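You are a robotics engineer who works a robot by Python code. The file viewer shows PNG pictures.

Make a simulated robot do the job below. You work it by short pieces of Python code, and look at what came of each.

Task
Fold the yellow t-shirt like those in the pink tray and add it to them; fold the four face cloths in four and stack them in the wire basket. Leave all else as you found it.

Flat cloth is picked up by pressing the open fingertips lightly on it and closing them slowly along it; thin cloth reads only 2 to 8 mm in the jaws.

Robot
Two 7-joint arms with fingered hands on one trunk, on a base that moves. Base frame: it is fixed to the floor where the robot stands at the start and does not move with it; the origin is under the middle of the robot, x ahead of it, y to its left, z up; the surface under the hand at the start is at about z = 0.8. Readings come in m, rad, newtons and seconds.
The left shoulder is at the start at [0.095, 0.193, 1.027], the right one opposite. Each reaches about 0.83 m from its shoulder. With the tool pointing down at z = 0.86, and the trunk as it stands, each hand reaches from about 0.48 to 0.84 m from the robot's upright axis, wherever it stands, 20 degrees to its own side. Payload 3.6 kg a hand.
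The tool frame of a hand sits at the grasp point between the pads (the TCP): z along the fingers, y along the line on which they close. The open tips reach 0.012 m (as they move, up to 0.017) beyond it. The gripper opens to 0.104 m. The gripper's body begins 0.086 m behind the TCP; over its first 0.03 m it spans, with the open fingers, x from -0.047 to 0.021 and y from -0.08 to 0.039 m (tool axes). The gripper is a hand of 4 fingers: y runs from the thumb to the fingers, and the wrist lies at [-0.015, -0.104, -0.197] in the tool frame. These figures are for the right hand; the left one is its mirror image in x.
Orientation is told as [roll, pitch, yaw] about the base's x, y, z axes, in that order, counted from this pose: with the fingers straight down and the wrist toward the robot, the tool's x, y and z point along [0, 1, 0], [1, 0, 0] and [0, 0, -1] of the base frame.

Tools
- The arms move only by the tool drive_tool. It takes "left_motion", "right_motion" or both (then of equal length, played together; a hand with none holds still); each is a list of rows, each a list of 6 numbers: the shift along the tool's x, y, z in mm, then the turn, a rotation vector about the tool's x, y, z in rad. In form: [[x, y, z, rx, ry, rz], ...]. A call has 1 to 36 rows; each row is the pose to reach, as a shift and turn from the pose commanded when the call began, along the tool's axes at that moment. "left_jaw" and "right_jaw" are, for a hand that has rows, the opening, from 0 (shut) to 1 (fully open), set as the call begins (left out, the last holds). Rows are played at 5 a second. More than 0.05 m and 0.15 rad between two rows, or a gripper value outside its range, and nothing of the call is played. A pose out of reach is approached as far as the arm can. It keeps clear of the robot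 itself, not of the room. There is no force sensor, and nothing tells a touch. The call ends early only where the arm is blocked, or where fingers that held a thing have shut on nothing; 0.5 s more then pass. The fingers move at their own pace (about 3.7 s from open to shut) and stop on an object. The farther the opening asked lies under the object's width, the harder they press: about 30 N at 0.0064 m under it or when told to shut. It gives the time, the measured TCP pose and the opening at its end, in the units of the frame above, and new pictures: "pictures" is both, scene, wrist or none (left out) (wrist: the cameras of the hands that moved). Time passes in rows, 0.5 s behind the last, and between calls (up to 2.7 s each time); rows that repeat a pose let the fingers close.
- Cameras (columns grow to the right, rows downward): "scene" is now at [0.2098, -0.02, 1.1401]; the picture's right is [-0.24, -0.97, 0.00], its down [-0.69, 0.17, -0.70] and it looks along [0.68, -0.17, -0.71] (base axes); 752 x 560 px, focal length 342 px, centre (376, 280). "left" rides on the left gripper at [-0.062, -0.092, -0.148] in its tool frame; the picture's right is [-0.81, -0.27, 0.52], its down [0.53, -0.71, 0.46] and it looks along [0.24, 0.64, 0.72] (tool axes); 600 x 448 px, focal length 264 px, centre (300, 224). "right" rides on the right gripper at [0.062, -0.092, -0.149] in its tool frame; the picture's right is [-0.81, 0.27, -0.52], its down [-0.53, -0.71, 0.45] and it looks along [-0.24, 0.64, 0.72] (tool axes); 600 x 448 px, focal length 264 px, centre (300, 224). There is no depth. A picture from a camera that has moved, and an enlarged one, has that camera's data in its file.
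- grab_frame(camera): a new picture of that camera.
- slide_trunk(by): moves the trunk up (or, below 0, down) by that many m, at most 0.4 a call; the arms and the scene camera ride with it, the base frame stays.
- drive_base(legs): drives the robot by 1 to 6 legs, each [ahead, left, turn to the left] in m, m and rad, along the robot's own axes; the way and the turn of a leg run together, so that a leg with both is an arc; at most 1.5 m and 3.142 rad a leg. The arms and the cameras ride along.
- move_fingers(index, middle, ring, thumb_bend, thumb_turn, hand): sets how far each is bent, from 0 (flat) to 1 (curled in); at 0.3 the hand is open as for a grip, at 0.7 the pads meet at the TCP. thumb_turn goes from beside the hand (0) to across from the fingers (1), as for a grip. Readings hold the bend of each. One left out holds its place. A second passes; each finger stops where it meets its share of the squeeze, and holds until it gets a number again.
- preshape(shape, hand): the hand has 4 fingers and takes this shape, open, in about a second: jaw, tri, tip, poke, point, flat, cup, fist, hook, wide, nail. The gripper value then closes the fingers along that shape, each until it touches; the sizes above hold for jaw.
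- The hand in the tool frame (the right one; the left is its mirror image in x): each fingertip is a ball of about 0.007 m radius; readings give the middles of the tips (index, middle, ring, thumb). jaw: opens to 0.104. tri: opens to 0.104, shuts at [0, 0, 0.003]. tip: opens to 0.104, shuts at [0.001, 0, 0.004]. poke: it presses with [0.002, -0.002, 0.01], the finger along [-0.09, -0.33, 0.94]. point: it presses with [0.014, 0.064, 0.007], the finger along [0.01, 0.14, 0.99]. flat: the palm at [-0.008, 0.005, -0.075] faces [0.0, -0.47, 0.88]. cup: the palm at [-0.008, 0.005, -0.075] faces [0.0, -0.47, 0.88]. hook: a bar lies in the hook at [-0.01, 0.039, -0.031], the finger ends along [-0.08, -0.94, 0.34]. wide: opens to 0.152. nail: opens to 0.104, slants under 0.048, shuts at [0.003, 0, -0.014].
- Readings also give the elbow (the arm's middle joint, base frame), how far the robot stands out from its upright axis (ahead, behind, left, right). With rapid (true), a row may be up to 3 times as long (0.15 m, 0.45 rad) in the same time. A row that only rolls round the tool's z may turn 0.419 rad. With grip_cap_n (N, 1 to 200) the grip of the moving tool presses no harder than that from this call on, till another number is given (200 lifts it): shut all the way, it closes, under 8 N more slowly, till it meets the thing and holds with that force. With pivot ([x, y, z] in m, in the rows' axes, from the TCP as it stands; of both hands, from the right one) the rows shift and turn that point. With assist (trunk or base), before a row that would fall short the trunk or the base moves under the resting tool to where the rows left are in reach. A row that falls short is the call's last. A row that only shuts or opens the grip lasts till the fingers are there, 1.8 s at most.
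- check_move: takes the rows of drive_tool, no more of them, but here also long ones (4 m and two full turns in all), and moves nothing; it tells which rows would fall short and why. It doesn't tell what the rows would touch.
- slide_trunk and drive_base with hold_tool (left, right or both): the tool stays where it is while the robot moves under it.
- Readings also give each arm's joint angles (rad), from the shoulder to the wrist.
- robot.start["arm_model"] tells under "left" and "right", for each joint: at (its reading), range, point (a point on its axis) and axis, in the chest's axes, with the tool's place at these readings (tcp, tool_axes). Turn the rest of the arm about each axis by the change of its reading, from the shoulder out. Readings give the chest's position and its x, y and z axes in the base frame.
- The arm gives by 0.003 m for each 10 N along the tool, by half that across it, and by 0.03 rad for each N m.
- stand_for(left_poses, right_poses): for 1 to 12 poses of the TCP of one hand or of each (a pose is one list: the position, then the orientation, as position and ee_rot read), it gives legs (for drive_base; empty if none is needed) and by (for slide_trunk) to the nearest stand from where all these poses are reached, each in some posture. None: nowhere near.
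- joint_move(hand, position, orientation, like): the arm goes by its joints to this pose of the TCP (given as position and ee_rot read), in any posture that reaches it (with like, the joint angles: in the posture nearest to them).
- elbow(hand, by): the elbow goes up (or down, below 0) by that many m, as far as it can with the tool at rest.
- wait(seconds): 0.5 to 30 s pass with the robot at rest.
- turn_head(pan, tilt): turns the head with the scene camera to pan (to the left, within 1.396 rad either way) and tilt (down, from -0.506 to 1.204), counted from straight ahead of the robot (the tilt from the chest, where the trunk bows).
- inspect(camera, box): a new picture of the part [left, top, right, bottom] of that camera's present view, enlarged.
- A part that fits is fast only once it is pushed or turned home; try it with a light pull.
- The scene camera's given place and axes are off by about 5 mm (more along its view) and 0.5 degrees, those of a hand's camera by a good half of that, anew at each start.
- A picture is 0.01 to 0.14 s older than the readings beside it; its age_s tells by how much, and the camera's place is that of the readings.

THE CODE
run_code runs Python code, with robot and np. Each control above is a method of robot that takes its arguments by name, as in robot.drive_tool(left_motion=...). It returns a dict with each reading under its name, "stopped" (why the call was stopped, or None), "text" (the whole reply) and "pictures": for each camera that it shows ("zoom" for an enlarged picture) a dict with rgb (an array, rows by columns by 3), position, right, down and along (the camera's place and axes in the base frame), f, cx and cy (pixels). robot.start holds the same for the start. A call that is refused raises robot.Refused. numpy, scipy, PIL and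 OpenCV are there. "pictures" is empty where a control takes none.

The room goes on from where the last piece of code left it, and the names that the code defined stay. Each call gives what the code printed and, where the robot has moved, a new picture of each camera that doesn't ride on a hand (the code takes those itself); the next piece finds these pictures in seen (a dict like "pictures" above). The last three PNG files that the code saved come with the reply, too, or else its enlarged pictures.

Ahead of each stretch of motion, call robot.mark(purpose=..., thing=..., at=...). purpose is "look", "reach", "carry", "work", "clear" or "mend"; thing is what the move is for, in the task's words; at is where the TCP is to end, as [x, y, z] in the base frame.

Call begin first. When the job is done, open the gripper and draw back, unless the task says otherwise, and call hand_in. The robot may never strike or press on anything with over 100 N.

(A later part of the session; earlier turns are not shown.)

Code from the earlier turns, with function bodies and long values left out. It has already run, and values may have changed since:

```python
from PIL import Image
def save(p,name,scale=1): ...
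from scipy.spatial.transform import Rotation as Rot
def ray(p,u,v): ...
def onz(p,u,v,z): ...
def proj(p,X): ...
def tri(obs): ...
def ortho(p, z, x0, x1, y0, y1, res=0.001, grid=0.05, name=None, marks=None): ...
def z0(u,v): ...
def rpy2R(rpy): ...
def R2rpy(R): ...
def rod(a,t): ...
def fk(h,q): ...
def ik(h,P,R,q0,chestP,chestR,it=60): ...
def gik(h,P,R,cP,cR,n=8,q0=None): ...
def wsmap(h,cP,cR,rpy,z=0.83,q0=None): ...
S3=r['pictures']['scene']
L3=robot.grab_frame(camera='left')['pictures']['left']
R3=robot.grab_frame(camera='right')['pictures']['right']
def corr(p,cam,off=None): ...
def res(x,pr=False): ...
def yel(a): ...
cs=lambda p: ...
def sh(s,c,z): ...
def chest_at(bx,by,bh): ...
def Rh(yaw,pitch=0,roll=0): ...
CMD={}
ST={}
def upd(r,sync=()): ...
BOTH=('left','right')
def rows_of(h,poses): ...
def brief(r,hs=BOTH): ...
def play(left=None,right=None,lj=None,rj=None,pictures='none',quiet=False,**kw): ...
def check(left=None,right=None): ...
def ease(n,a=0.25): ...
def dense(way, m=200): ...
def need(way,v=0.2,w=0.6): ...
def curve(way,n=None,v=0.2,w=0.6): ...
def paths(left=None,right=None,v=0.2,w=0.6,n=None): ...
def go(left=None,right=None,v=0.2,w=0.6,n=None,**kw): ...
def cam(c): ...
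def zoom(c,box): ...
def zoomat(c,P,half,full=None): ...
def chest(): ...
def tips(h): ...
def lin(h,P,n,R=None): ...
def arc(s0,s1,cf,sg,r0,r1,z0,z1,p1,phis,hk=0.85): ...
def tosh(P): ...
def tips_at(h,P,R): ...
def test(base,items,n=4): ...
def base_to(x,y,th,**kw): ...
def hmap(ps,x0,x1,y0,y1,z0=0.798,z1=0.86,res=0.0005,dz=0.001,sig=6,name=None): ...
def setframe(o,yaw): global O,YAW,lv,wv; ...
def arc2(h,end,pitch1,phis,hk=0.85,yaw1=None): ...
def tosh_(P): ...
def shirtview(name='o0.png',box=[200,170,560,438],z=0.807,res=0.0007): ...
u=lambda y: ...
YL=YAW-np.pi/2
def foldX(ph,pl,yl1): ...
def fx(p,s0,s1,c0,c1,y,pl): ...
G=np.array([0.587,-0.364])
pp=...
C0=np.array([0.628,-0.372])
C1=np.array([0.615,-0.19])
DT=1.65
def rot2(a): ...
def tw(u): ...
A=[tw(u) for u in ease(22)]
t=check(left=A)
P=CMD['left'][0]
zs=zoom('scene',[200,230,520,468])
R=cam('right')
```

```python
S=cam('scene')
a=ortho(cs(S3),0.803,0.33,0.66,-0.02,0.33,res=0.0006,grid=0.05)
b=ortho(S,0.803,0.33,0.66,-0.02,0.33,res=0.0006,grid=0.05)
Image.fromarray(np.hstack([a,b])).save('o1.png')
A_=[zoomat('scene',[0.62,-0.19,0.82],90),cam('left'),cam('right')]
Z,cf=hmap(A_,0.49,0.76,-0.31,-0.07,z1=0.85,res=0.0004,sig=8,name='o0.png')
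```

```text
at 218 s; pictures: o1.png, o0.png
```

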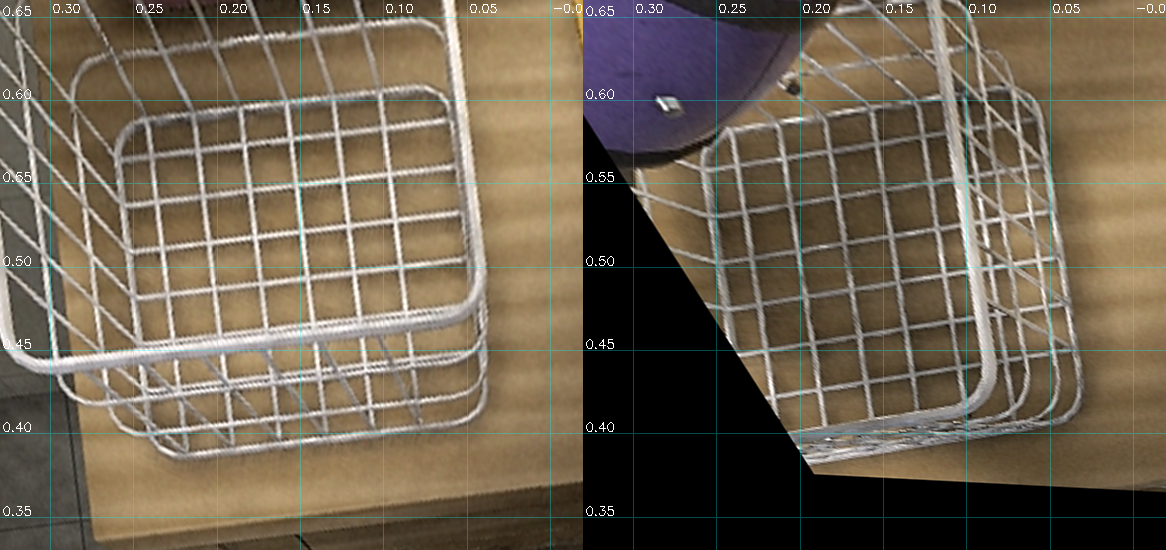

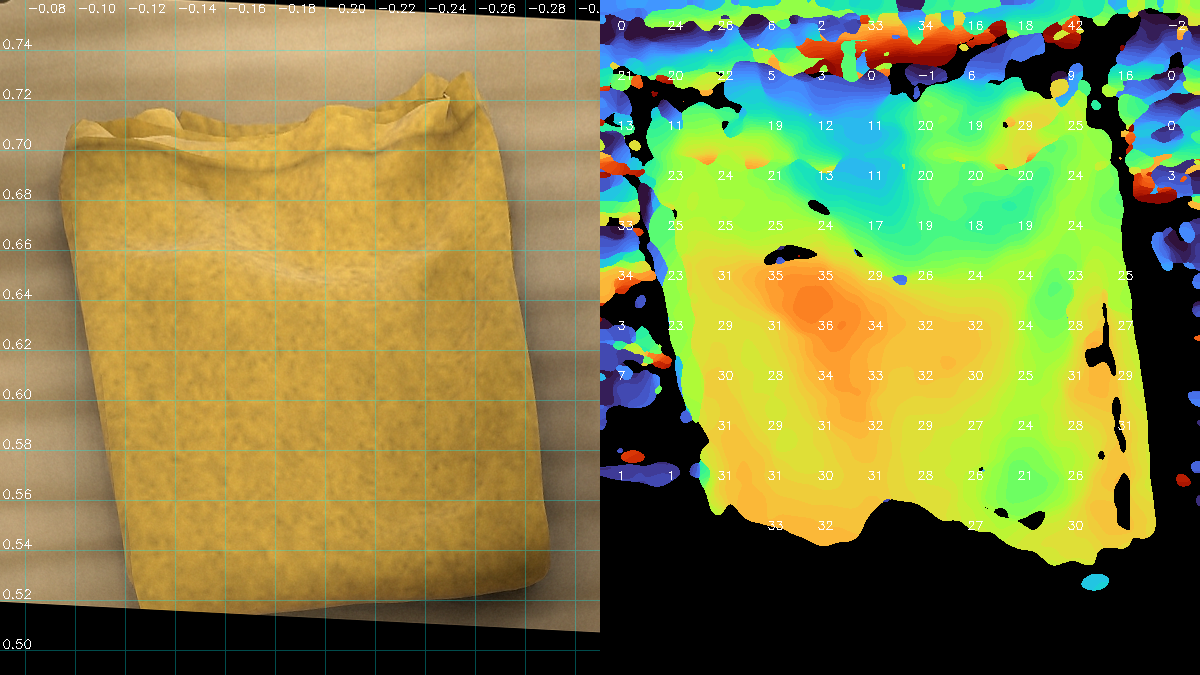

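```python
for p,c,uvs in [(R3,'right',[(740,0),(874,152),(800,10),(900,130)]),(L3,'left',[(85,152),(50,125),(125,5),(0,275)])]:
    for u_,v_ in uvs:
        o,d=ray(corr(p,c),u_/1.5,v_/1.5);print(c,[(o+d*(x-o[0])/d[0]).round(2).tolist() for x in(0.7,0.85,1.0)])
def simarm(h,poses,q0=None,base=None):
    cp,cr=chest() if base is None else chest_at(*base)
    q=np.array(ST[h+'_joint angles'] if q0 is None else q0);out=[]
    for P,R in poses:
        q,e,el=ik(h,P,R,q,cp,cr,30);out.append((q.copy(),e,el))
    return out
o=simarm('left',A[11:],q0=[1.38,0.58,-1.45,2.03,0.64,-1.01,0.57]);print('predicted',o[-1][0].round(2),o[-1][2].round(3))
```

```text
right [[0.7, -0.34, 1.3], [0.85, -0.38, 1.31], [1.0, -0.42, 1.31]]
right [[0.7, -0.51, 1.3], [0.85, -0.61, 1.31], [1.0, -0.71, 1.32]]
right [[0.7, -0.38, 1.32], [0.85, -0.43, 1.33], [1.0, -0.48, 1.34]]
right [[0.7, -0.5, 1.32], [0.85, -0.6, 1.33], [1.0, -0.7, 1.35]]
left [[0.7, 0.17, 1.31], [0.85, 0.27, 1.31], [1.0, 0.36, 1.3]]
left [[0.7, 0.17, 1.33], [0.85, 0.26, 1.34], [1.0, 0.35, 1.34]]
left [[0.7, 0.09, 1.34], [0.85, 0.14, 1.35], [1.0, 0.18, 1.35]]
left [[0.7, 0.3, 1.3], [0.85, 0.45, 1.29], [1.0, 0.6, 1.28]]
predicted [ 1.2   0.29 -1.31  1.93  0.15 -1.7   1.37] [0.419 0.041 0.968]
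at 218 s; pictures: none, as the robot has not moved
```

```python
def mount(h,p,P,rpy):
    R=rpy2R(rpy);return {k:R.T@(np.array(p[k])-(np.array(P) if k=='position' else 0)) for k in('position','right','down','along')}
MR=mount('right',corr(R3,'right'),[0.3975,-0.3022,1.1419],[-0.002,-0.002,0.002]);ML=mount('left',corr(L3,'left'),[0.49,0.0545,1.1776],[-0.002,0.002,0.002])
def vcam(M,P,rpy):
    R=rpy2R(rpy);q={k:R@v+(np.array(P) if k=='position' else 0) for k,v in M.items()};q.update(f=R3['f'],cx=300,cy=224);return q
c1=vcam(MR,[0.6341,-0.373,0.8386],[0.005,-0.602,-0.105]);c2=vcam(MR,[0.6992,-0.421,0.8309],[-0.002,-0.496,1.644]);c3=vcam(MR,[0.7072,-0.4431,0.9001],[-0.002,-0.25,1.759])
print('strip end',tri([(c1,722/1.4,131/1.4),(corr(R3,'right'),872/1.5,150/1.5)]))
print('left corner',tri([(c2,672/1.4,103/1.4),(corr(L3,'left'),85/1.5,152/1.5),(c3,853/1.5,80/1.5)]))
for zz in(1.31,1.35):
    print(zz,[onz(c1,u_/1.4,v_/1.4,zz).round(2).tolist() for u_,v_ in[(680,0),(780,195),(840,195),(770,0),(835,140)]])
    print(zz,[onz(c2,u_/1.4,v_/1.4,zz).round(2).tolist() for u_,v_ in[(572,0),(672,103),(840,60),(710,15)]])
```

```text
strip end (array([ 1.12112316, -0.7847007 ,  1.31968721]), [0.0008, 0.0008])
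left corner (array([0.96542215, 0.33655294, 1.30291968]), [0.0013, 0.0018, 0.0008])
1.31 [[1.02, -0.53, 1.31], [1.09, -0.95, 1.31], [0.99, -0.94, 1.31], [0.93, -0.57, 1.31], [0.95, -0.81, 1.31]]
1.31 [[0.67, 0.34, 1.31], [0.97, 0.36, 1.31], [0.98, 0.0, 1.31], [0.84, 0.11, 1.31]]
1.35 [[1.08, -0.55, 1.35], [1.15, -1.02, 1.35], [1.05, -1.0, 1.35], [0.97, -0.6, 1.35], [1.0, -0.86, 1.35]]
1.35 [[0.67, 0.43, 1.35], [1.0, 0.45, 1.35], [1.01, 0.06, 1.35], [0.86, 0.17, 1.35]]
at 218 s; pictures: none, as the robot has not moved
```

```python
def u2(y): return np.array([np.cos(y),np.sin(y)])
def pinch_traj(inner,yaw,zin,zout,opening,inner_is,roll=0,pmax=0.35,keep=0.9):
    # inner: xy of the resting tip; inner_is 'thumb' or 'fingers'; zin/zout: commanded tip-centre heights
    d0=0.007+0.052*opening;n=int(np.ceil((d0-0.008)/0.0028));sg=1 if inner_is=='thumb' else -1;out=[]
    for k in range(n+1):
        d=max(d0-0.0028*k,0.008)
        p=np.clip(np.arcsin(np.clip((zin-zout)/(2*d),-1,1)),-pmax,pmax)
        dd=d0-keep*(d0-d)
        zmid=zin-d*np.sin(p)
        R=Rh(yaw,sg*p,roll)
        mid=np.r_[np.array(inner)+sg*dd*np.cos(p)*u2(yaw),zmid]
        out.append((mid-R@np.array([0,0,0.0037]),R))
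    return out
YP=0.14
TL=pinch_traj([0.668,-0.119],YP-0.25,0.8135,0.8072,0.42,'thumb',roll=-0.12)
TR=pinch_traj([0.686,-0.239],YP+0.25,0.8135,0.8072,0.42,'thumb',roll=0.12)
def above(T,dz): return (T[0]+[0,0,dz],T[1])
pp=paths(left=[above(TL[0],0.04),TL[0]],right=[above(TR[0],0.04),TR[0]],v=0.1)
def hands(c,yaw,pitch,sp=0.124,toe=0.25,roll=0.12):
    n=np.array([-np.sin(yaw),np.cos(yaw),0]);c=np.array(c,float)
    return (c+n*sp/2,Rh(yaw-toe,pitch,-roll)),(c-n*sp/2,Rh(yaw+toe,pitch,roll))
def two(way,n=None,v=0.2,w=0.6,start=None):
    l=[a for a,b in way];r_=[b for a,b in way]
    s=start or (CMD['left'],CMD['right'])
    n=n or max(need([s[0]]+l,v,w),need([s[1]]+r_,v,w))
    return dict(left=curve([s[0]]+l,n,v,w),right=curve([s[1]]+r_,n,v,w))
lift=two([hands([0.685,-0.178,0.86],YP,0.2),hands([0.71,-0.177,0.96],YP,-0.05),hands([0.76,-0.175,1.04],YP,-0.25)],start=(TL[-1],TR[-1]))
full={h:pp[h]+T+lift[h] for h,T in(('left',TL),('right',TR))}
t=check(**full)
for h in BOTH:
    o=simarm(h,full[h]);print(h,[x[2].round(2).tolist() for x in o[::5]],max(x[1] for x in o));globals()['q_'+h]=o[-1][0]
B2=(0.19,-0.07,0.22)
lay=two([hands([0.875,0.16,1.03],.135,-0.25),hands([0.86,0.158,0.99],.135,-0.3),hands([0.79,0.149,0.95],.135,-0.3),hands([0.725,0.14,0.872],.135,-0.3),hands([0.68,0.135,0.89],.135,0.1)],start=hands([0.775,0.07,1.04],0.26,-0.25))
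for h in BOTH:
    o=simarm(h,lay[h],q0=globals()['q_'+h],base=B2);print(h,[x[2].round(2).tolist() for x in o[::3]],max(x[1] for x in o),o[-1][0].round(2))
```

```text
check: every row is in reach
left fingertips at the last pose, as now bent (base frame): [[0.777, -0.124, 1.044], [0.779, -0.107, 1.042], [0.781, -0.09, 1.044], [0.723, -0.112, 1.03]]
right fingertips at the last pose, as now bent (base frame): [[0.791, -0.22, 1.045], [0.797, -0.236, 1.042], [0.804, -0.251, 1.045], [0.742, -0.247, 1.031]]
left [[0.4, 0.16, 1.04], [0.42, 0.13, 1.02], [0.41, 0.12, 1.01], [0.42, 0.12, 1.01], [0.42, 0.13, 1.03], [0.44, 0.15, 1.08]] 0.0004806699440872872
right [[0.47, -0.62, 1.09], [0.51, -0.55, 1.06], [0.5, -0.54, 1.04], [0.5, -0.54, 1.04], [0.51, -0.55, 1.06], [0.51, -0.57, 1.11]] 0.0003278629914910988
left [[0.41, 0.34, 1.09], [0.43, 0.33, 1.1], [0.41, 0.34, 1.07], [0.33, 0.37, 1.03], [0.32, 0.38, 1.04], [0.34, 0.38, 1.06]] 0.0002642274205032595 [ 1.31  0.83 -0.93  1.84  0.97 -1.21  0.54]
right [[0.58, -0.34, 1.12], [0.6, -0.27, 1.13], [0.59, -0.26, 1.09], [0.56, -0.29, 1.03], [0.56, -0.29, 1.03], [0.57, -0.27, 1.05]] 0.00031808771526186286 [ 1.5   0.38 -1.23  1.77  0.67 -1.42  1.12]
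at 218 s; pictures: scene
```

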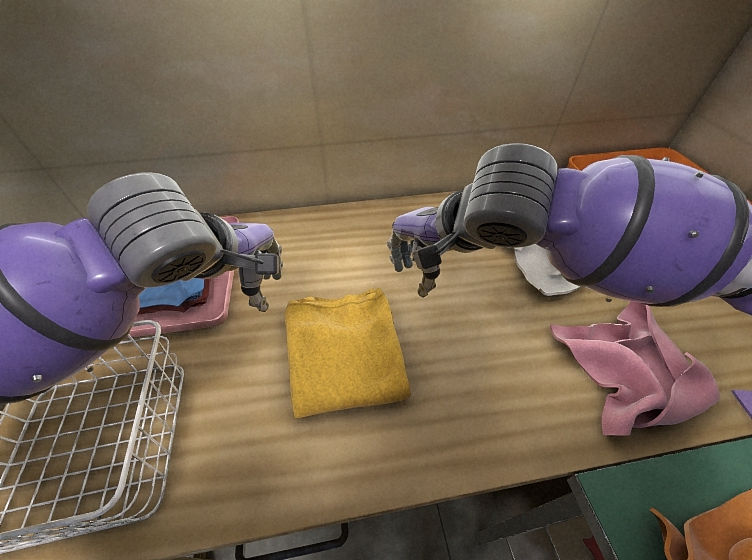

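```python
import inspect as _i
print(CMD)
S=cam('scene'); save(S,'s.png',1.5)
```

```text
{'left': (array([ 0.66, -0.09,  0.92]), array([[ 0.09983342,  0.99500417,  0.        ],
       [ 0.99500417, -0.09983342,  0.        ],
       [ 0.        ,  0.        , -1.        ]])), 'right': (array([ 0.67, -0.3 ,  0.92]), array([[-0.43496553,  0.9004471 ,  0.        ],
       [ 0.9004471 ,  0.43496553,  0.        ],
       [ 0.        ,  0.        , -1.        ]]))}
at 218 s; pictures: s.png
```

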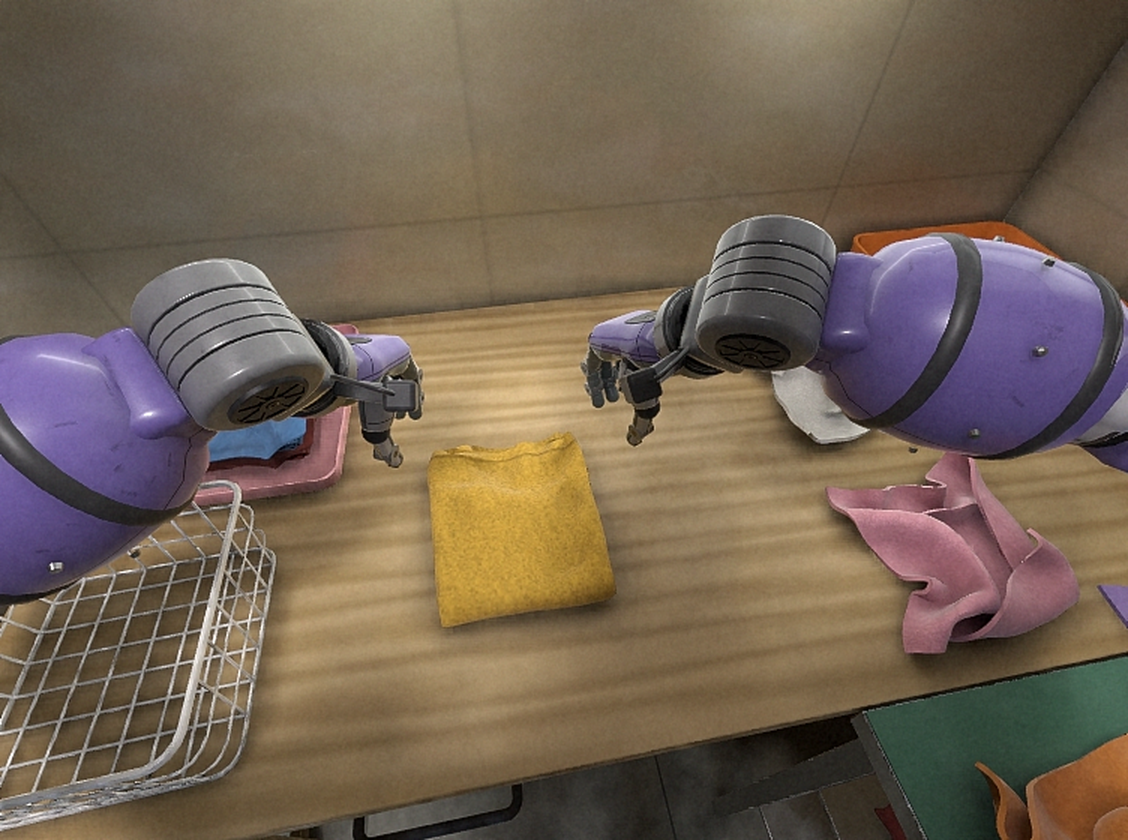

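```python
print(YP)
for nm,T in(('L',TL),('R',TR)):
    h='left' if nm=='L' else 'right'
    for P,R in T[::3]+[T[-1]]:
        print(nm,P.round(4),np.round(R2rpy(R),3))
print(type(pp),{k:len(v) for k,v in pp.items()}, type(lift), type(lay))
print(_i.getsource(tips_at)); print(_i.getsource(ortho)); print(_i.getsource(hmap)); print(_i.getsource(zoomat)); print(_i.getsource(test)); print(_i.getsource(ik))
Z=zoomat('scene',[0.68,-0.18,0.82],90); save(Z,'z.png',1)
print(tips_at('left',*TL[0]),tips_at('right',*TR[0]))
print(ST)
```

```text
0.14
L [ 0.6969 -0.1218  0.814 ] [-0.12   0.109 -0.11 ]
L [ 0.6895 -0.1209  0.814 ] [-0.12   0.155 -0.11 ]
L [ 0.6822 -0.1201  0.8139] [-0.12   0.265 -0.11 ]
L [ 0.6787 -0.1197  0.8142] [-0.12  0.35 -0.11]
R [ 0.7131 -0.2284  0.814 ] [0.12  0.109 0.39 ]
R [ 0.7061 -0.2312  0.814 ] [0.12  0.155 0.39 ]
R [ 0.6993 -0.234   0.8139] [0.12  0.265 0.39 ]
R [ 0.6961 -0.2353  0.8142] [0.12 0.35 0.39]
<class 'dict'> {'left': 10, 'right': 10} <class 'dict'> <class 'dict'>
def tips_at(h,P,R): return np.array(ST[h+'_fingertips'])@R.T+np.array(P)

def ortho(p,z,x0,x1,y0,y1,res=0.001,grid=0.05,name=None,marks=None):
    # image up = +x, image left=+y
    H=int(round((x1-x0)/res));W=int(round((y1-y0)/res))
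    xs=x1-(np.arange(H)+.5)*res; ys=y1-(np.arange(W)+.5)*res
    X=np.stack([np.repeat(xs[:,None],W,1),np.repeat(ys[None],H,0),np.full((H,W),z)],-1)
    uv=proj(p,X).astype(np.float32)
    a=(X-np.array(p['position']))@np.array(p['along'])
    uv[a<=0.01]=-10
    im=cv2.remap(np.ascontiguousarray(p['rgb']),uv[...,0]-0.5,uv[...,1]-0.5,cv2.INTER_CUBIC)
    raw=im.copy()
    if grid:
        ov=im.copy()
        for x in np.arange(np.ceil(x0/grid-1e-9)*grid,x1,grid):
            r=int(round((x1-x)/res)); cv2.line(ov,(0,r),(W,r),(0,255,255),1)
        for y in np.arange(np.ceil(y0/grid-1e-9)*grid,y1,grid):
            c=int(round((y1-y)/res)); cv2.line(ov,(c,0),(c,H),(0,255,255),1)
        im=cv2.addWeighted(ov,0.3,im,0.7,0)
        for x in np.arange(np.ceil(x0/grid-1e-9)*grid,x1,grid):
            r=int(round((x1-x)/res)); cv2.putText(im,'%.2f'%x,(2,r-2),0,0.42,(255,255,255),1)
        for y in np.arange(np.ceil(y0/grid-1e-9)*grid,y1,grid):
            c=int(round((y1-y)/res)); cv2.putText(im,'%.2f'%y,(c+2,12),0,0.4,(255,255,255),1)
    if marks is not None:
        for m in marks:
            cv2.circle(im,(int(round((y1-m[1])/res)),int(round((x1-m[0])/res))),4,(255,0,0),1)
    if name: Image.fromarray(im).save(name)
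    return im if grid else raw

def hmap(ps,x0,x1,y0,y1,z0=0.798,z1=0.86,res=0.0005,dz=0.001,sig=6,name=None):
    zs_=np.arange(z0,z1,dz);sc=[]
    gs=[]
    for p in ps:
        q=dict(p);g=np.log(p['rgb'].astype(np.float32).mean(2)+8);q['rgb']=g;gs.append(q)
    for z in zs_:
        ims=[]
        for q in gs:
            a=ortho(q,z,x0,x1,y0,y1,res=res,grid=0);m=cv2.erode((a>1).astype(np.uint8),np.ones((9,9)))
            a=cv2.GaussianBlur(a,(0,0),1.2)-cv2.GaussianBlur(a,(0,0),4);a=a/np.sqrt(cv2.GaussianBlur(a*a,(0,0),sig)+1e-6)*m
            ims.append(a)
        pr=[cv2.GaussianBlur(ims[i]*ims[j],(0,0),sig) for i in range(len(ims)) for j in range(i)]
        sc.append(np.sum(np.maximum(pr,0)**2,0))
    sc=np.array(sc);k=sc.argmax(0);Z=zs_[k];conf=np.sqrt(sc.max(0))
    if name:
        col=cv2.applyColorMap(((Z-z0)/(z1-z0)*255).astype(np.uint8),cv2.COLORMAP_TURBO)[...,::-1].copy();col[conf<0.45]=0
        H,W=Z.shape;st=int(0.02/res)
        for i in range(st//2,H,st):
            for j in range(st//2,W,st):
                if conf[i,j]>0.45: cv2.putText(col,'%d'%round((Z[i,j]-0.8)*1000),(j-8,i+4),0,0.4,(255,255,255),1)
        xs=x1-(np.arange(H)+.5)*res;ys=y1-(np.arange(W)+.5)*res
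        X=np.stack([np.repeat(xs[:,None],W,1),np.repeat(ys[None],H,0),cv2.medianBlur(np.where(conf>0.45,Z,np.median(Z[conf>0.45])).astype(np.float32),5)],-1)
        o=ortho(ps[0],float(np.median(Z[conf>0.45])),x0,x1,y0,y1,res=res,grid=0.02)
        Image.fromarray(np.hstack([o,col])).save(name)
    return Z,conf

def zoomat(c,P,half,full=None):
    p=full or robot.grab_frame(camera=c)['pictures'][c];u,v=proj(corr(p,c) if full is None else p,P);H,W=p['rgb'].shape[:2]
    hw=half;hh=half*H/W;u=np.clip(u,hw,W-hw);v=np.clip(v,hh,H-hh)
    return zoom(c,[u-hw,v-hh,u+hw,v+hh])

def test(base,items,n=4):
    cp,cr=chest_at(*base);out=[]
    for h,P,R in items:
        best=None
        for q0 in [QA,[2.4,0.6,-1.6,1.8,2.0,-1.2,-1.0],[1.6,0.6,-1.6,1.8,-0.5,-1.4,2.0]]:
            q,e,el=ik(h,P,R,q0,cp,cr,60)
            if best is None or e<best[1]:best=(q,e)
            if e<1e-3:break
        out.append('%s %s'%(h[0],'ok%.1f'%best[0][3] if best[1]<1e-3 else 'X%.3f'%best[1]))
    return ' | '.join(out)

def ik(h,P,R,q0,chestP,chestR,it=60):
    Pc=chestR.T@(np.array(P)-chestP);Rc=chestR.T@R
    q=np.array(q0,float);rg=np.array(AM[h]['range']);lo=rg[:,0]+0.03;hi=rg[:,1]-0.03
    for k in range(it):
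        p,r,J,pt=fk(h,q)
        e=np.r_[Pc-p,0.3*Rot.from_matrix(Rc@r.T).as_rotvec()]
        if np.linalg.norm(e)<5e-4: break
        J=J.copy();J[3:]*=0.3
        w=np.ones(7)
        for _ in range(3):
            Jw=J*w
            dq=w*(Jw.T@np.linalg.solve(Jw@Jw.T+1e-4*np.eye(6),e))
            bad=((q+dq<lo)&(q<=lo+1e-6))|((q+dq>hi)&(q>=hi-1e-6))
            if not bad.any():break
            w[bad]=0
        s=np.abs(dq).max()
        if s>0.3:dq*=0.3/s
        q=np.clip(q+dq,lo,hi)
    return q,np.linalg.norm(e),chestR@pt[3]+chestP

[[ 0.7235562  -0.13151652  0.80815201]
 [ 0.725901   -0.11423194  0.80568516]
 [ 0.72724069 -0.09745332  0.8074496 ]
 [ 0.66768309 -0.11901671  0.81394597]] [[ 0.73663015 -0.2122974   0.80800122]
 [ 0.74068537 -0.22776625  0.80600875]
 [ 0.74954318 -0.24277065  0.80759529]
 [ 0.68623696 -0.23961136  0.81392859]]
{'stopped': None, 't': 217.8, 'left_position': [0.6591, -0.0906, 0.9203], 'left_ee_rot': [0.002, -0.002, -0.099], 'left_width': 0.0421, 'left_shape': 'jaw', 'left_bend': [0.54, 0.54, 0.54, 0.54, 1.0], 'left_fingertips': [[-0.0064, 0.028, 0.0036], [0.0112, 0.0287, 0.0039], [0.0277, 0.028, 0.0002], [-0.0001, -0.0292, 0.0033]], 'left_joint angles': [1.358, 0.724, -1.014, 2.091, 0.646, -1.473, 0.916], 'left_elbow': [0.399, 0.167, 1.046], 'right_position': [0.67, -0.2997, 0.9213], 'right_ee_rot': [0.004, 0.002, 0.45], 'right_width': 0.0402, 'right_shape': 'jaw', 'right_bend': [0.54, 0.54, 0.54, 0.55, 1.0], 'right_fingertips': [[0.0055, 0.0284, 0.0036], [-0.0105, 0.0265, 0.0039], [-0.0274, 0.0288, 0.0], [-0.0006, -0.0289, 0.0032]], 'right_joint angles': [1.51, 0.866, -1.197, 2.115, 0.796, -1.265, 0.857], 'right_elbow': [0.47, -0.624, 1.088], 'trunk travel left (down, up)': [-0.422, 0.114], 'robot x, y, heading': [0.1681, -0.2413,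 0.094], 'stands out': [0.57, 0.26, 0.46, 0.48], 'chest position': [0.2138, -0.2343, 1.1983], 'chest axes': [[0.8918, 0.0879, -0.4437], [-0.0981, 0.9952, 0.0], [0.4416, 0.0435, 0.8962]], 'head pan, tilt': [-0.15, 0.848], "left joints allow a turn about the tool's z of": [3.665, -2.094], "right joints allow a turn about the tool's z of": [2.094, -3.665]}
at 218 s; pictures: z.png
```

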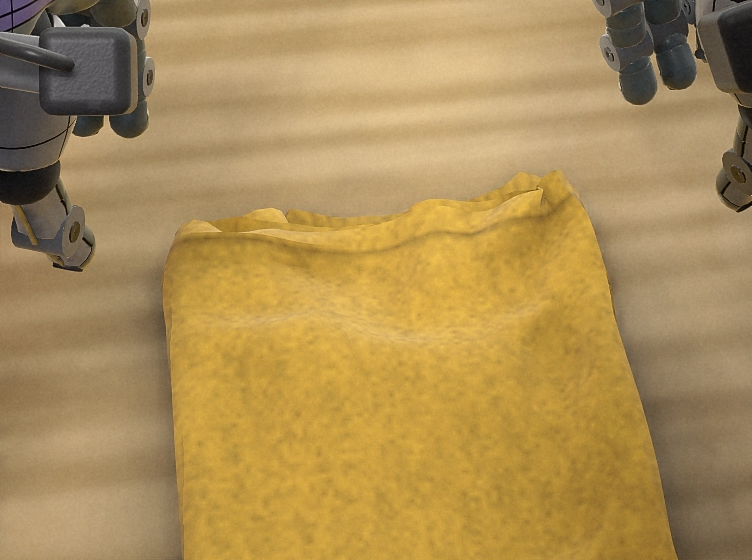

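```python
seq=pp['left']+TL+lift['left']
o=simarm('left',seq)
for i,(q,e,el) in enumerate(o):
    if i%2==0: print(i,seq[i][0].round(3),round(e,4),el.round(3),q.round(2))
print([ (p[0].round(3)) for p in lift['left']])
print([ (p[0].round(3)) for p in pp['left']])
print([ (p[0].round(3)) for p in pp['right']])
o2=simarm('left',lay['left'],q0=o[-1][0],base=(0.19,-0.07,0.22))
for i,(q,e,el) in enumerate(o2):
    if i%2==0: print(i,lay['left'][i][0].round(3),round(e,4),el.round(3),q.round(2))
```

```text
0 [ 0.663 -0.093  0.917] 0.0001 [0.401 0.163 1.044] [ 1.36  0.71 -1.02  2.06  0.65 -1.46  0.91]
2 [ 0.679 -0.106  0.9  ] 0.0003 [0.41  0.149 1.037] [ 1.36  0.65 -1.03  1.96  0.66 -1.42  0.89]
4 [ 0.693 -0.118  0.876] 0.0004 [0.417 0.135 1.029] [ 1.34  0.6  -1.04  1.84  0.69 -1.35  0.85]
6 [ 0.697 -0.122  0.846] 0.0004 [0.414 0.128 1.019] [ 1.31  0.57 -1.05  1.75  0.7  -1.27  0.82]
8 [ 0.697 -0.122  0.82 ] 0.0002 [0.409 0.124 1.009] [ 1.27  0.56 -1.06  1.7   0.67 -1.21  0.81]
10 [ 0.697 -0.122  0.814] 0.0001 [0.408 0.123 1.008] [ 1.27  0.56 -1.07  1.69  0.66 -1.2   0.81]
12 [ 0.692 -0.121  0.814] 0.0 [0.409 0.124 1.009] [ 1.27  0.56 -1.07  1.69  0.68 -1.22  0.81]
14 [ 0.687 -0.121  0.814] 0.0001 [0.412 0.122 1.011] [ 1.28  0.56 -1.07  1.68  0.72 -1.26  0.8 ]
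16 [ 0.682 -0.12   0.814] 0.0 [0.421 0.116 1.015] [ 1.32  0.53 -1.07  1.63  0.8  -1.32  0.77]
18 [ 0.679 -0.12   0.814] 0.0 [0.43  0.108 1.019] [ 1.35  0.5  -1.07  1.56  0.87 -1.38  0.73]
20 [ 0.676 -0.117  0.857] 0.0 [0.418 0.132 1.027] [ 1.34  0.59 -1.04  1.77  0.81 -1.38  0.82]
22 [ 0.691 -0.116  0.932] 0.0 [0.419 0.148 1.048] [ 1.4   0.64 -0.98  1.94  0.76 -1.4   0.88]
24 [ 0.723 -0.115  1.003] 0.0 [0.431 0.149 1.069] [ 1.49  0.64 -0.92  1.96  0.72 -1.38  0.87]
26 [ 0.751 -0.114  1.04 ] 0.0002 [0.441 0.144 1.081] [ 1.55  0.62 -0.9   1.91  0.7  -1.34  0.83]
[array([ 0.677, -0.118,  0.829]), array([ 0.676, -0.117,  0.857]), array([ 0.681, -0.116,  0.895]), array([ 0.691, -0.116,  0.932]), array([ 0.705, -0.115,  0.969]), array([ 0.723, -0.115,  1.003]), array([ 0.742, -0.114,  1.028]), array([ 0.751, -0.114,  1.04 ])]
[array([ 0.663, -0.093,  0.917]), array([ 0.67 , -0.098,  0.91 ]), array([ 0.679, -0.106,  0.9  ]), array([ 0.687, -0.113,  0.889]), array([ 0.693, -0.118,  0.876]), array([ 0.696, -0.121,  0.861]), array([ 0.697, -0.122,  0.846]), array([ 0.697, -0.122,  0.83 ]), array([ 0.697, -0.122,  0.82 ]), array([ 0.697, -0.122,  0.814])]
[array([ 0.673, -0.294,  0.918]), array([ 0.68 , -0.284,  0.914]), array([ 0.689, -0.269,  0.907]), array([ 0.697, -0.255,  0.898]), array([ 0.705, -0.242,  0.886]), array([ 0.711, -0.232,  0.871]), array([ 0.713, -0.228,  0.853]), array([ 0.713, -0.228,  0.834]), array([ 0.713, -0.228,  0.821]), array([ 0.713, -0.228,  0.814])]
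0 [0.769 0.137 1.04 ] 0.0 [0.415 0.343 1.085] [ 1.55  0.61 -0.9   1.83  0.73 -1.28  0.78]
2 [0.806 0.166 1.04 ] 0.0 [0.423 0.338 1.094] [ 1.59  0.59 -0.89  1.63  0.81 -1.17  0.61]
4 [0.862 0.216 1.034] 0.0001 [0.445 0.322 1.112] [ 1.67  0.52 -0.88  1.22  1.01 -1.02  0.24]
6 [0.831 0.217 0.975] 0.0 [0.405 0.344 1.071] [ 1.49  0.63 -0.87  1.41  0.95 -0.88  0.28]
8 [0.766 0.208 0.932] 0.0 [0.349 0.372 1.046] [ 1.29  0.78 -0.86  1.7   0.82 -0.84  0.46]
10 [0.718 0.202 0.872] 0.0 [0.304 0.379 1.024] [ 1.08  0.85 -0.85  1.83  0.66 -0.73  0.57]
12 [0.692 0.199 0.877] 0.0 [0.322 0.383 1.042] [ 1.21  0.86 -0.9   1.85  0.84 -0.99  0.54]
14 [0.676 0.197 0.887] 0.0 [0.336 0.382 1.052] [ 1.28  0.84 -0.92  1.84  0.95 -1.17  0.54]
at 218 s; pictures: none, as the robot has not moved
```

```python
robot.mark(purpose='reach',thing='folded yellow t-shirt',at=[0.697,-0.122,0.814])
play(**pp,lj=0.42,rj=0.42)
A1=zoomat('scene',[0.70,-0.18,0.82],80); save(A1,'a1.png',1)
play(left=TL+[TL[-1]]*3,right=TR+[TR[-1]]*3,lj=0,rj=0,grip_cap_n=15)
A2=zoomat('scene',[0.70,-0.18,0.82],80); save(A2,'a2.png',1)
robot.mark(purpose='carry',thing='folded yellow t-shirt',at=[0.681,-0.116,0.895])
play(left=lift['left'][:3],right=lift['right'][:3])
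A3=cam('left');A4=cam('right')
Image.fromarray(np.hstack([A3['rgb'],A4['rgb']])).save('w.png')
```

```text
left [0.6965, -0.1229, 0.8167] [-0.122, 0.105, -0.108] w 0.0437 err mm [-0.4 -1.1  2.7] q [1.27, 0.56, -1.07, 1.7, 0.66, -1.2, 0.82] el [0.408, 0.124, 1.008]
right [0.713, -0.2278, 0.8165] [0.122, 0.106, 0.389] w 0.0429 err mm [-0.1  0.6  2.5] q [1.42, 0.55, -1.26, 1.63, 0.76, -1.09, 0.83] el [0.498, -0.54, 1.037]
["left joints allow a turn about the tool's z of: [1.92, -2.269]", "right joints allow a turn about the tool's z of: [2.094, -1.745]"]
left [0.6778, -0.1211, 0.8151] [-0.122, 0.344, -0.106] w 0.0 err mm [-0.9 -1.4  0.9] q [1.34, 0.5, -1.06, 1.57, 0.86, -1.38, 0.74] el [0.429, 0.108, 1.018]
right [0.6953, -0.2345, 0.8157] [0.119, 0.347, 0.387] w 0.0 err mm [-0.8  0.8  1.5] q [1.5, 0.48, -1.29, 1.5, 0.99, -1.26, 0.74] el [0.515, -0.519, 1.051]
["left joints allow a turn about the tool's z of: [1.571, -1.396]", "right joints allow a turn about the tool's z of: [1.222, -1.396]"]
left [0.6792, -0.118, 0.8955] [-0.12, 0.112, -0.112] w 0.0 err mm [-1.3 -1.8  0.4] q [1.37, 0.62, -1.01, 1.89, 0.78, -1.4, 0.87] el [0.416, 0.142, 1.036]
right [0.6973, -0.2388, 0.8954] [0.117, 0.112, 0.389] w 0.0 err mm [-0.5  0.4  0.3] q [1.53, 0.63, -1.21, 1.83, 0.87, -1.27, 0.88] el [0.505, -0.562, 1.07]
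["left joints allow a turn about the tool's z of: [2.443, -2.618]", "right joints allow a turn about the tool's z of: [2.618, -2.269]"]
at 226 s; pictures: scene, a1.png, a2.png, w.png
```

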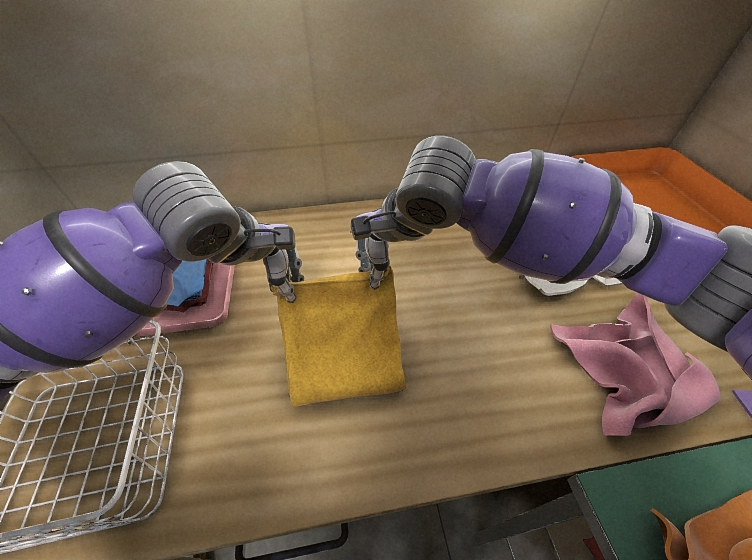

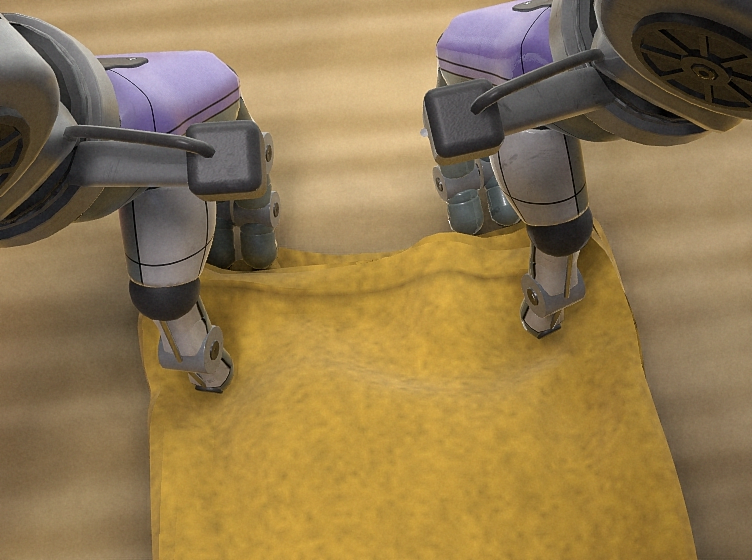

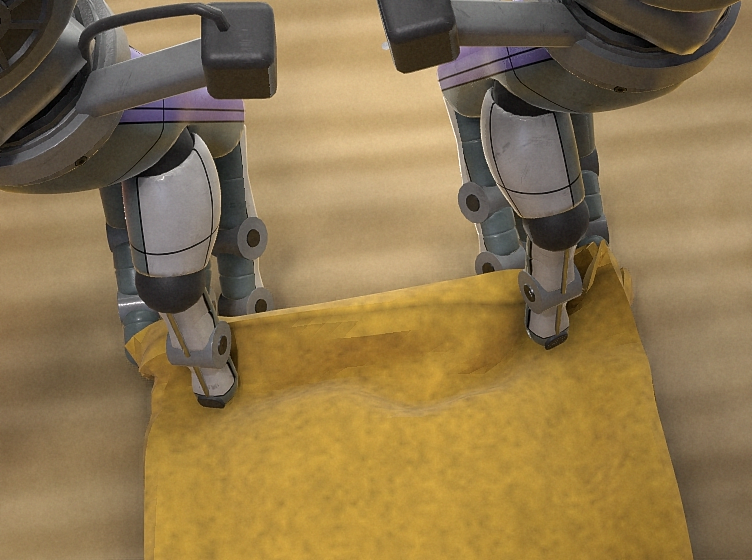

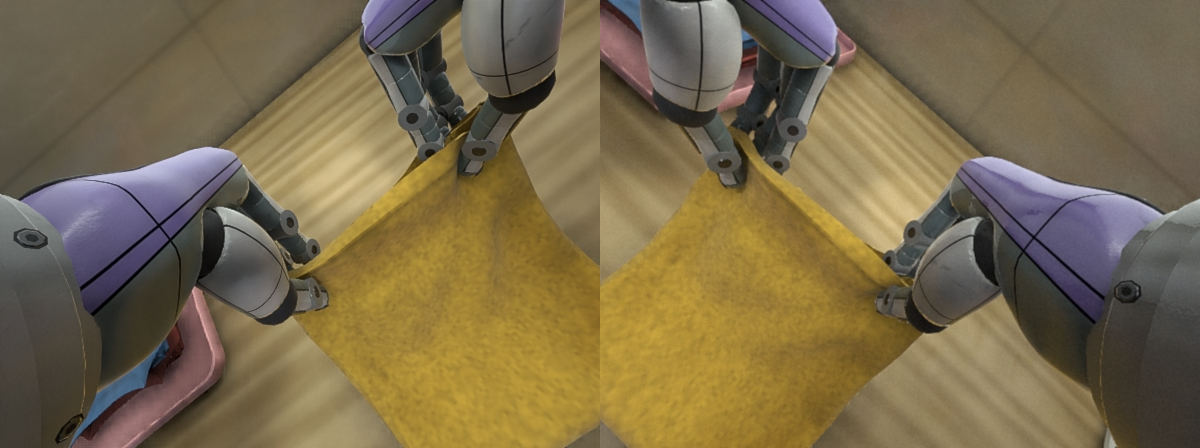

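```python
Z1=zoom('left',[380,60,540,200]);save(Z1,'z1.png',1.3)
Z2=zoom('right',[70,80,230,210]);save(Z2,'z2.png',1.3)
Z3=zoomat('scene',[0.66,-0.18,0.87],90); save(Z3,'z3.png',1)
```

```text
at 227 s; pictures: z1.png, z2.png, z3.png
```

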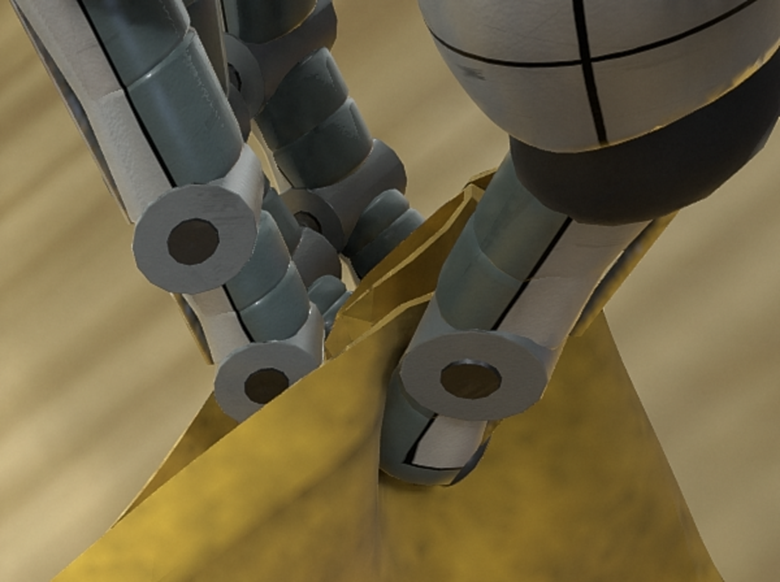

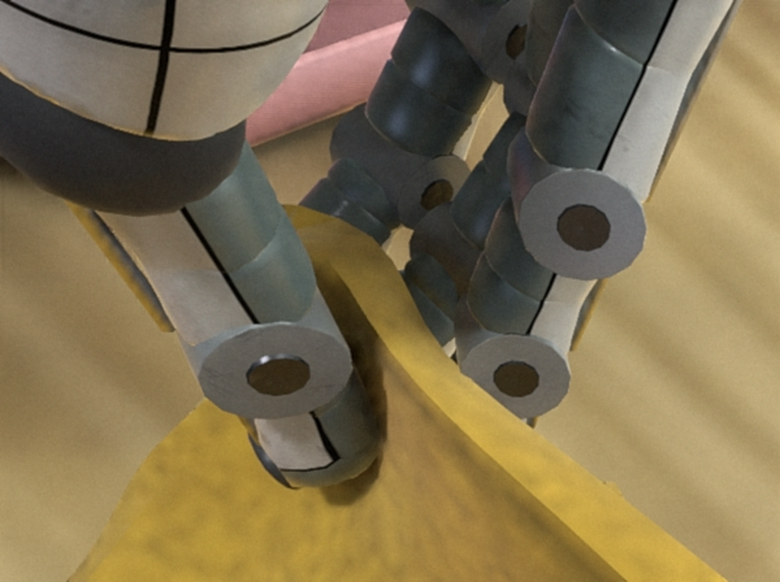

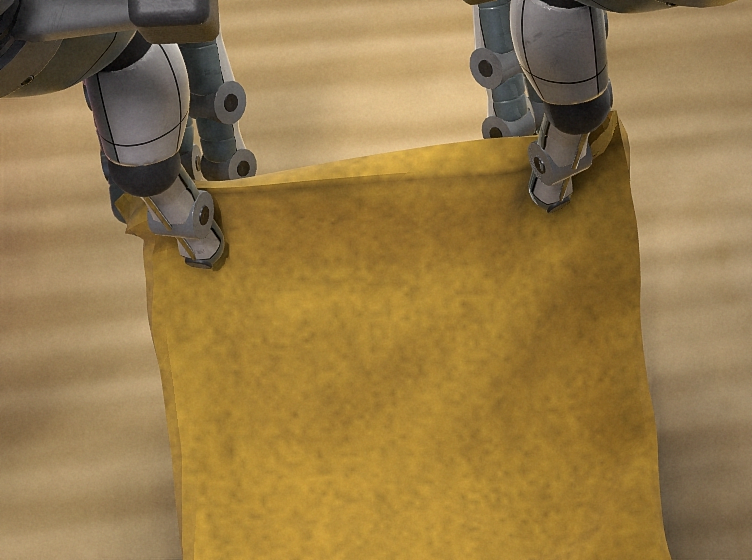

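```python
robot.mark(purpose='carry',thing='folded yellow t-shirt',at=[0.751,-0.114,1.04])
play(left=lift['left'][3:],right=lift['right'][3:])
A3=cam('left');A4=cam('right')
Image.fromarray(np.hstack([A3['rgb'],A4['rgb']])).save('w.png')
Z3=zoomat('scene',[0.72,-0.18,0.93],130); save(Z3,'z3.png',1)
```

```text
left [0.7503, -0.1152, 1.0399] [-0.117, -0.25, -0.112] w 0.0 err mm [-1.  -1.6 -0.1] q [1.54, 0.61, -0.9, 1.91, 0.7, -1.34, 0.84] el [0.441, 0.143, 1.081]
right [0.7676, -0.2355, 1.0411] [0.122, -0.251, 0.387] w 0.0 err mm [-1.1  0.9  1.1] q [1.68, 0.67, -1.08, 1.86, 0.82, -1.18, 0.85] el [0.516, -0.572, 1.114]
["left joints allow a turn about the tool's z of: [3.316, -2.443]", "right joints allow a turn about the tool's z of: [2.618, -2.443]"]
at 229 s; pictures: scene, w.png, z3.png
```

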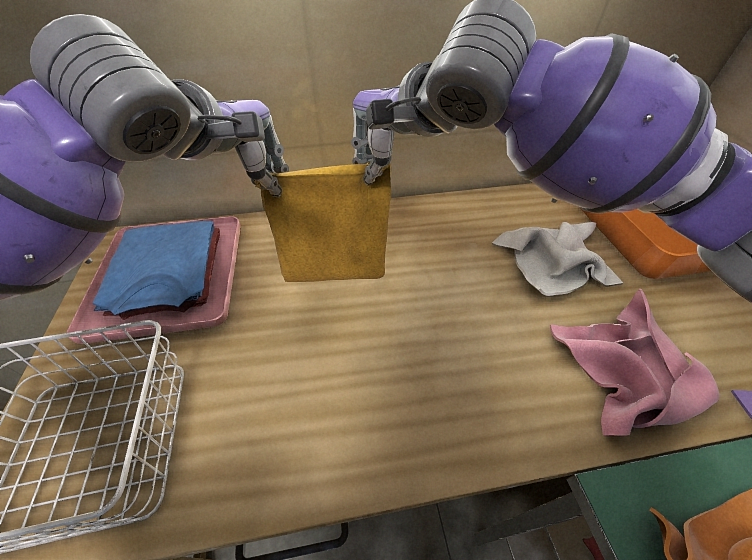

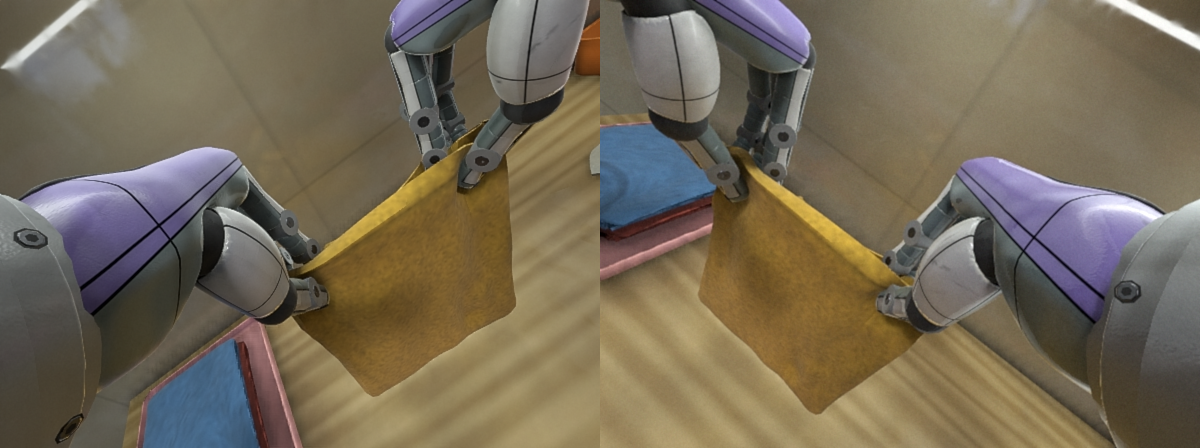

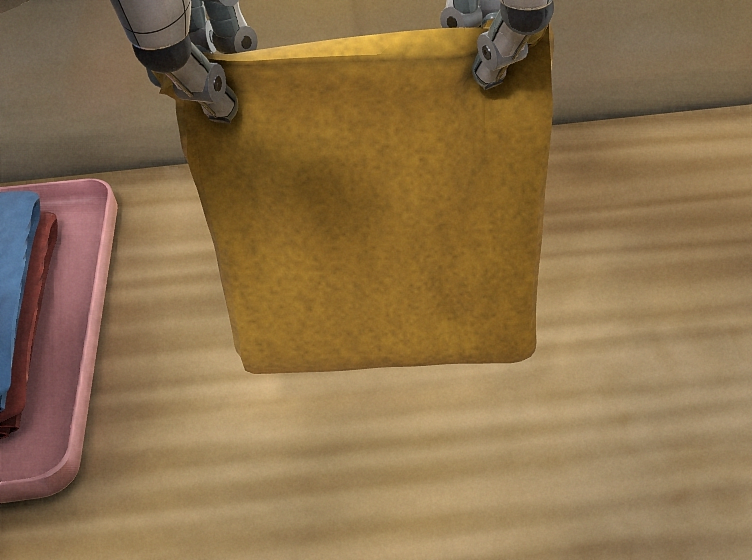

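```python
S=cam('scene')
print(tri([(Z3,246,372),(A3,373,396),(A4,100,301)]))
print(tri([(Z3,531,361),(A3,515,306),(A4,216,414)]))
for k in range(len(lay['left'])):
    c=(lay['left'][k][0]+lay['right'][k][0])/2; print(k,c.round(3),np.round(R2rpy(lay['left'][k][1]),2))
```

```text
(array([ 0.73822559, -0.08990442,  0.84355248]), [0.003, 0.0039, 0.0037])
(array([ 0.74942772, -0.26549495,  0.83339409]), [0.0048, 0.0062, 0.0052])
0 [0.784 0.077 1.04 ] [-0.12 -0.25  0.  ]
1 [0.8   0.089 1.04 ] [-0.12 -0.25 -0.  ]
2 [0.82  0.107 1.039] [-0.12 -0.25 -0.02]
3 [0.846 0.131 1.038] [-0.12 -0.25 -0.04]
4 [0.873 0.157 1.032] [-0.12 -0.25 -0.09]
5 [0.864 0.159 0.998] [-0.12 -0.29 -0.12]
6 [0.836 0.155 0.973] [-0.12 -0.3  -0.12]
7 [0.801 0.15  0.957] [-0.12 -0.3  -0.12]
8 [0.773 0.147 0.93 ] [-0.12 -0.3  -0.12]
9 [0.753 0.144 0.897] [-0.12 -0.3  -0.12]
10 [0.726 0.14  0.872] [-0.12 -0.3  -0.12]
11 [0.712 0.138 0.873] [-0.12 -0.19 -0.12]
12 [0.701 0.137 0.877] [-0.12 -0.08 -0.11]
13 [0.691 0.136 0.882] [-0.12  0.   -0.11]
14 [0.684 0.135 0.887] [-0.12  0.06 -0.11]
15 [0.68  0.135 0.89 ] [-0.12  0.1  -0.11]
at 230 s; pictures: none, as the robot has not moved
```

```python
for u,v in[(240,215),(380,198),(500,186),(130,226)]: print(onz(S,u,v,0.801).round(3))
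for u,v in[(118,176),(190,163),(560,122),(745,105)]: print(onz(Z3,u,v,0.801).round(3))
B1=(0.19,-0.07,0.22)
up=two([hands([0.775,-0.173,1.068],YP,-0.45)])
oL=simarm('left',up['left']);oR=simarm('right',up['right'])
def wrist(P,R,h): return P+R@np.array([0.015 if h=='left' else -0.015,-0.104,-0.197])
print(wrist(*up['left'][-1],'left'),oL[-1][1],oR[-1][1])
bx,by,bh=ST['robot x, y, heading']
def ride(T,B):
    Rz=Rot.from_euler('z',B[2]-bh).as_matrix()
    return (Rz@(T[0]-[bx,by,0])+[B[0],B[1],0],Rz@T[1])
st=(ride(up['left'][-1],B1),ride(up['right'][-1],B1));print(st[0][0],st[1][0])
cen=lambda s,z:[0.80+s*np.cos(.135),0.149+s*np.sin(.135),z]
way=[hands(cen(0.10,1.068),.135,-0.45),hands(cen(0.116,1.052),.135,-0.45)]
L1=two(way,start=st,v=0.12)
for h,o in(('left',oL),('right',oR)):
    o2=simarm(h,L1[h],q0=o[-1][0],base=B1);print(h,[round(e,4) for q,e,el in o2],o2[-1][0].round(2),o2[-1][2].round(3))
```

```text
[0.984 0.05  0.801]
[ 1.032 -0.275  0.801]
[ 1.067 -0.581  0.801]
[0.957 0.287 0.801]
[0.981 0.048 0.801]
[ 0.995 -0.007  0.801]
[ 1.035 -0.309  0.801]
[ 1.051 -0.469  0.801]
[ 0.5937101  -0.05383005  1.19725908] 1.2599856795734663e-06 1.4639728845862683e-06
[0.76722012 0.13374603 1.068     ] [0.79981652 0.0141071  1.068     ]
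left [np.float64(0.0003), np.float64(0.0), np.float64(0.0), np.float64(0.0), np.float64(0.0), np.float64(0.0), np.float64(0.0), np.float64(0.0), np.float64(0.0), np.float64(0.0002)] [ 1.7   0.48 -0.9   1.07  1.09 -0.75  0.08] [0.453 0.313 1.116]
right [np.float64(0.0003), np.float64(0.0004), np.float64(0.0), np.float64(0.0), np.float64(0.0), np.float64(0.0), np.float64(0.0), np.float64(0.0), np.float64(0.0005), np.float64(0.0002)] [ 1.77  0.24 -1.11  1.13  0.55 -0.86  0.81] [ 0.599 -0.225  1.126]
at 230 s; pictures: none, as the robot has not moved
```

```python
robot.mark(purpose='carry',thing='folded yellow t-shirt',at=[0.907,0.226,1.056])
play(**up)
base_to(*B1)
L1=two([hands(cen(0.114,1.058),.135,-0.45)],v=0.12)
play(**L1)
S=cam('scene');A3=cam('left');A4=cam('right')
Image.fromarray(np.hstack([A3['rgb'],A4['rgb']])).save('w.png')
Z3=zoomat('scene',[0.86,0.15,0.92],110); save(Z3,'z3.png',1)
```

```text
left [0.7641, -0.1135, 1.0672] [-0.119, -0.447, -0.112] w 0.0 err mm [-2.2 -1.9 -0.8] q [1.5, 0.64, -0.87, 1.98, 0.55, -1.22, 0.87] el [0.432, 0.151, 1.073]
right [0.7819, -0.2337, 1.0686] [0.12, -0.447, 0.391] w 0.0 err mm [-1.8  0.7  0.6] q [1.66, 0.71, -1.06, 1.92, 0.66, -1.06, 0.91] el [0.509, -0.584, 1.11]
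["left joints allow a turn about the tool's z of: [3.491, -1.047]", "right joints allow a turn about the tool's z of: [2.443, -3.316]"]
base [0.1877, -0.0644, 0.221] None
left [0.7653, 0.1318, 1.0675] [-0.119, -0.447, 0.014] w 0.0 err mm [0. 0. 0.] q [1.5, 0.64, -0.87, 1.98, 0.55, -1.22, 0.87] el [0.402, 0.353, 1.073]
right [0.7976, 0.0144, 1.0685] [0.12, -0.445, 0.513] w 0.0 err mm [0. 0. 0.] q [1.66, 0.71, -1.06, 1.92, 0.66, -1.06, 0.91] el [0.569, -0.366, 1.11]
left [0.9041, 0.2243, 1.0581] [-0.122, -0.445, -0.11] w 0.0 err mm [-0.5 -1.5  0.1] q [1.7, 0.47, -0.86, 1.09, 1.04, -0.79, 0.11] el [0.454, 0.315, 1.112]
right [0.9207, 0.1032, 1.0581] [0.12, -0.449, 0.382] w 0.0 err mm [-0.6  0.3  0.1] q [1.79, 0.26, -1.11, 1.16, 0.56, -0.89, 0.81] el [0.6, -0.225, 1.127]
["left joints allow a turn about the tool's z of: [0.698, -1.745]", "right joints allow a turn about the tool's z of: [1.222, -1.047]"]
at 237 s; pictures: scene, w.png, z3.png
```

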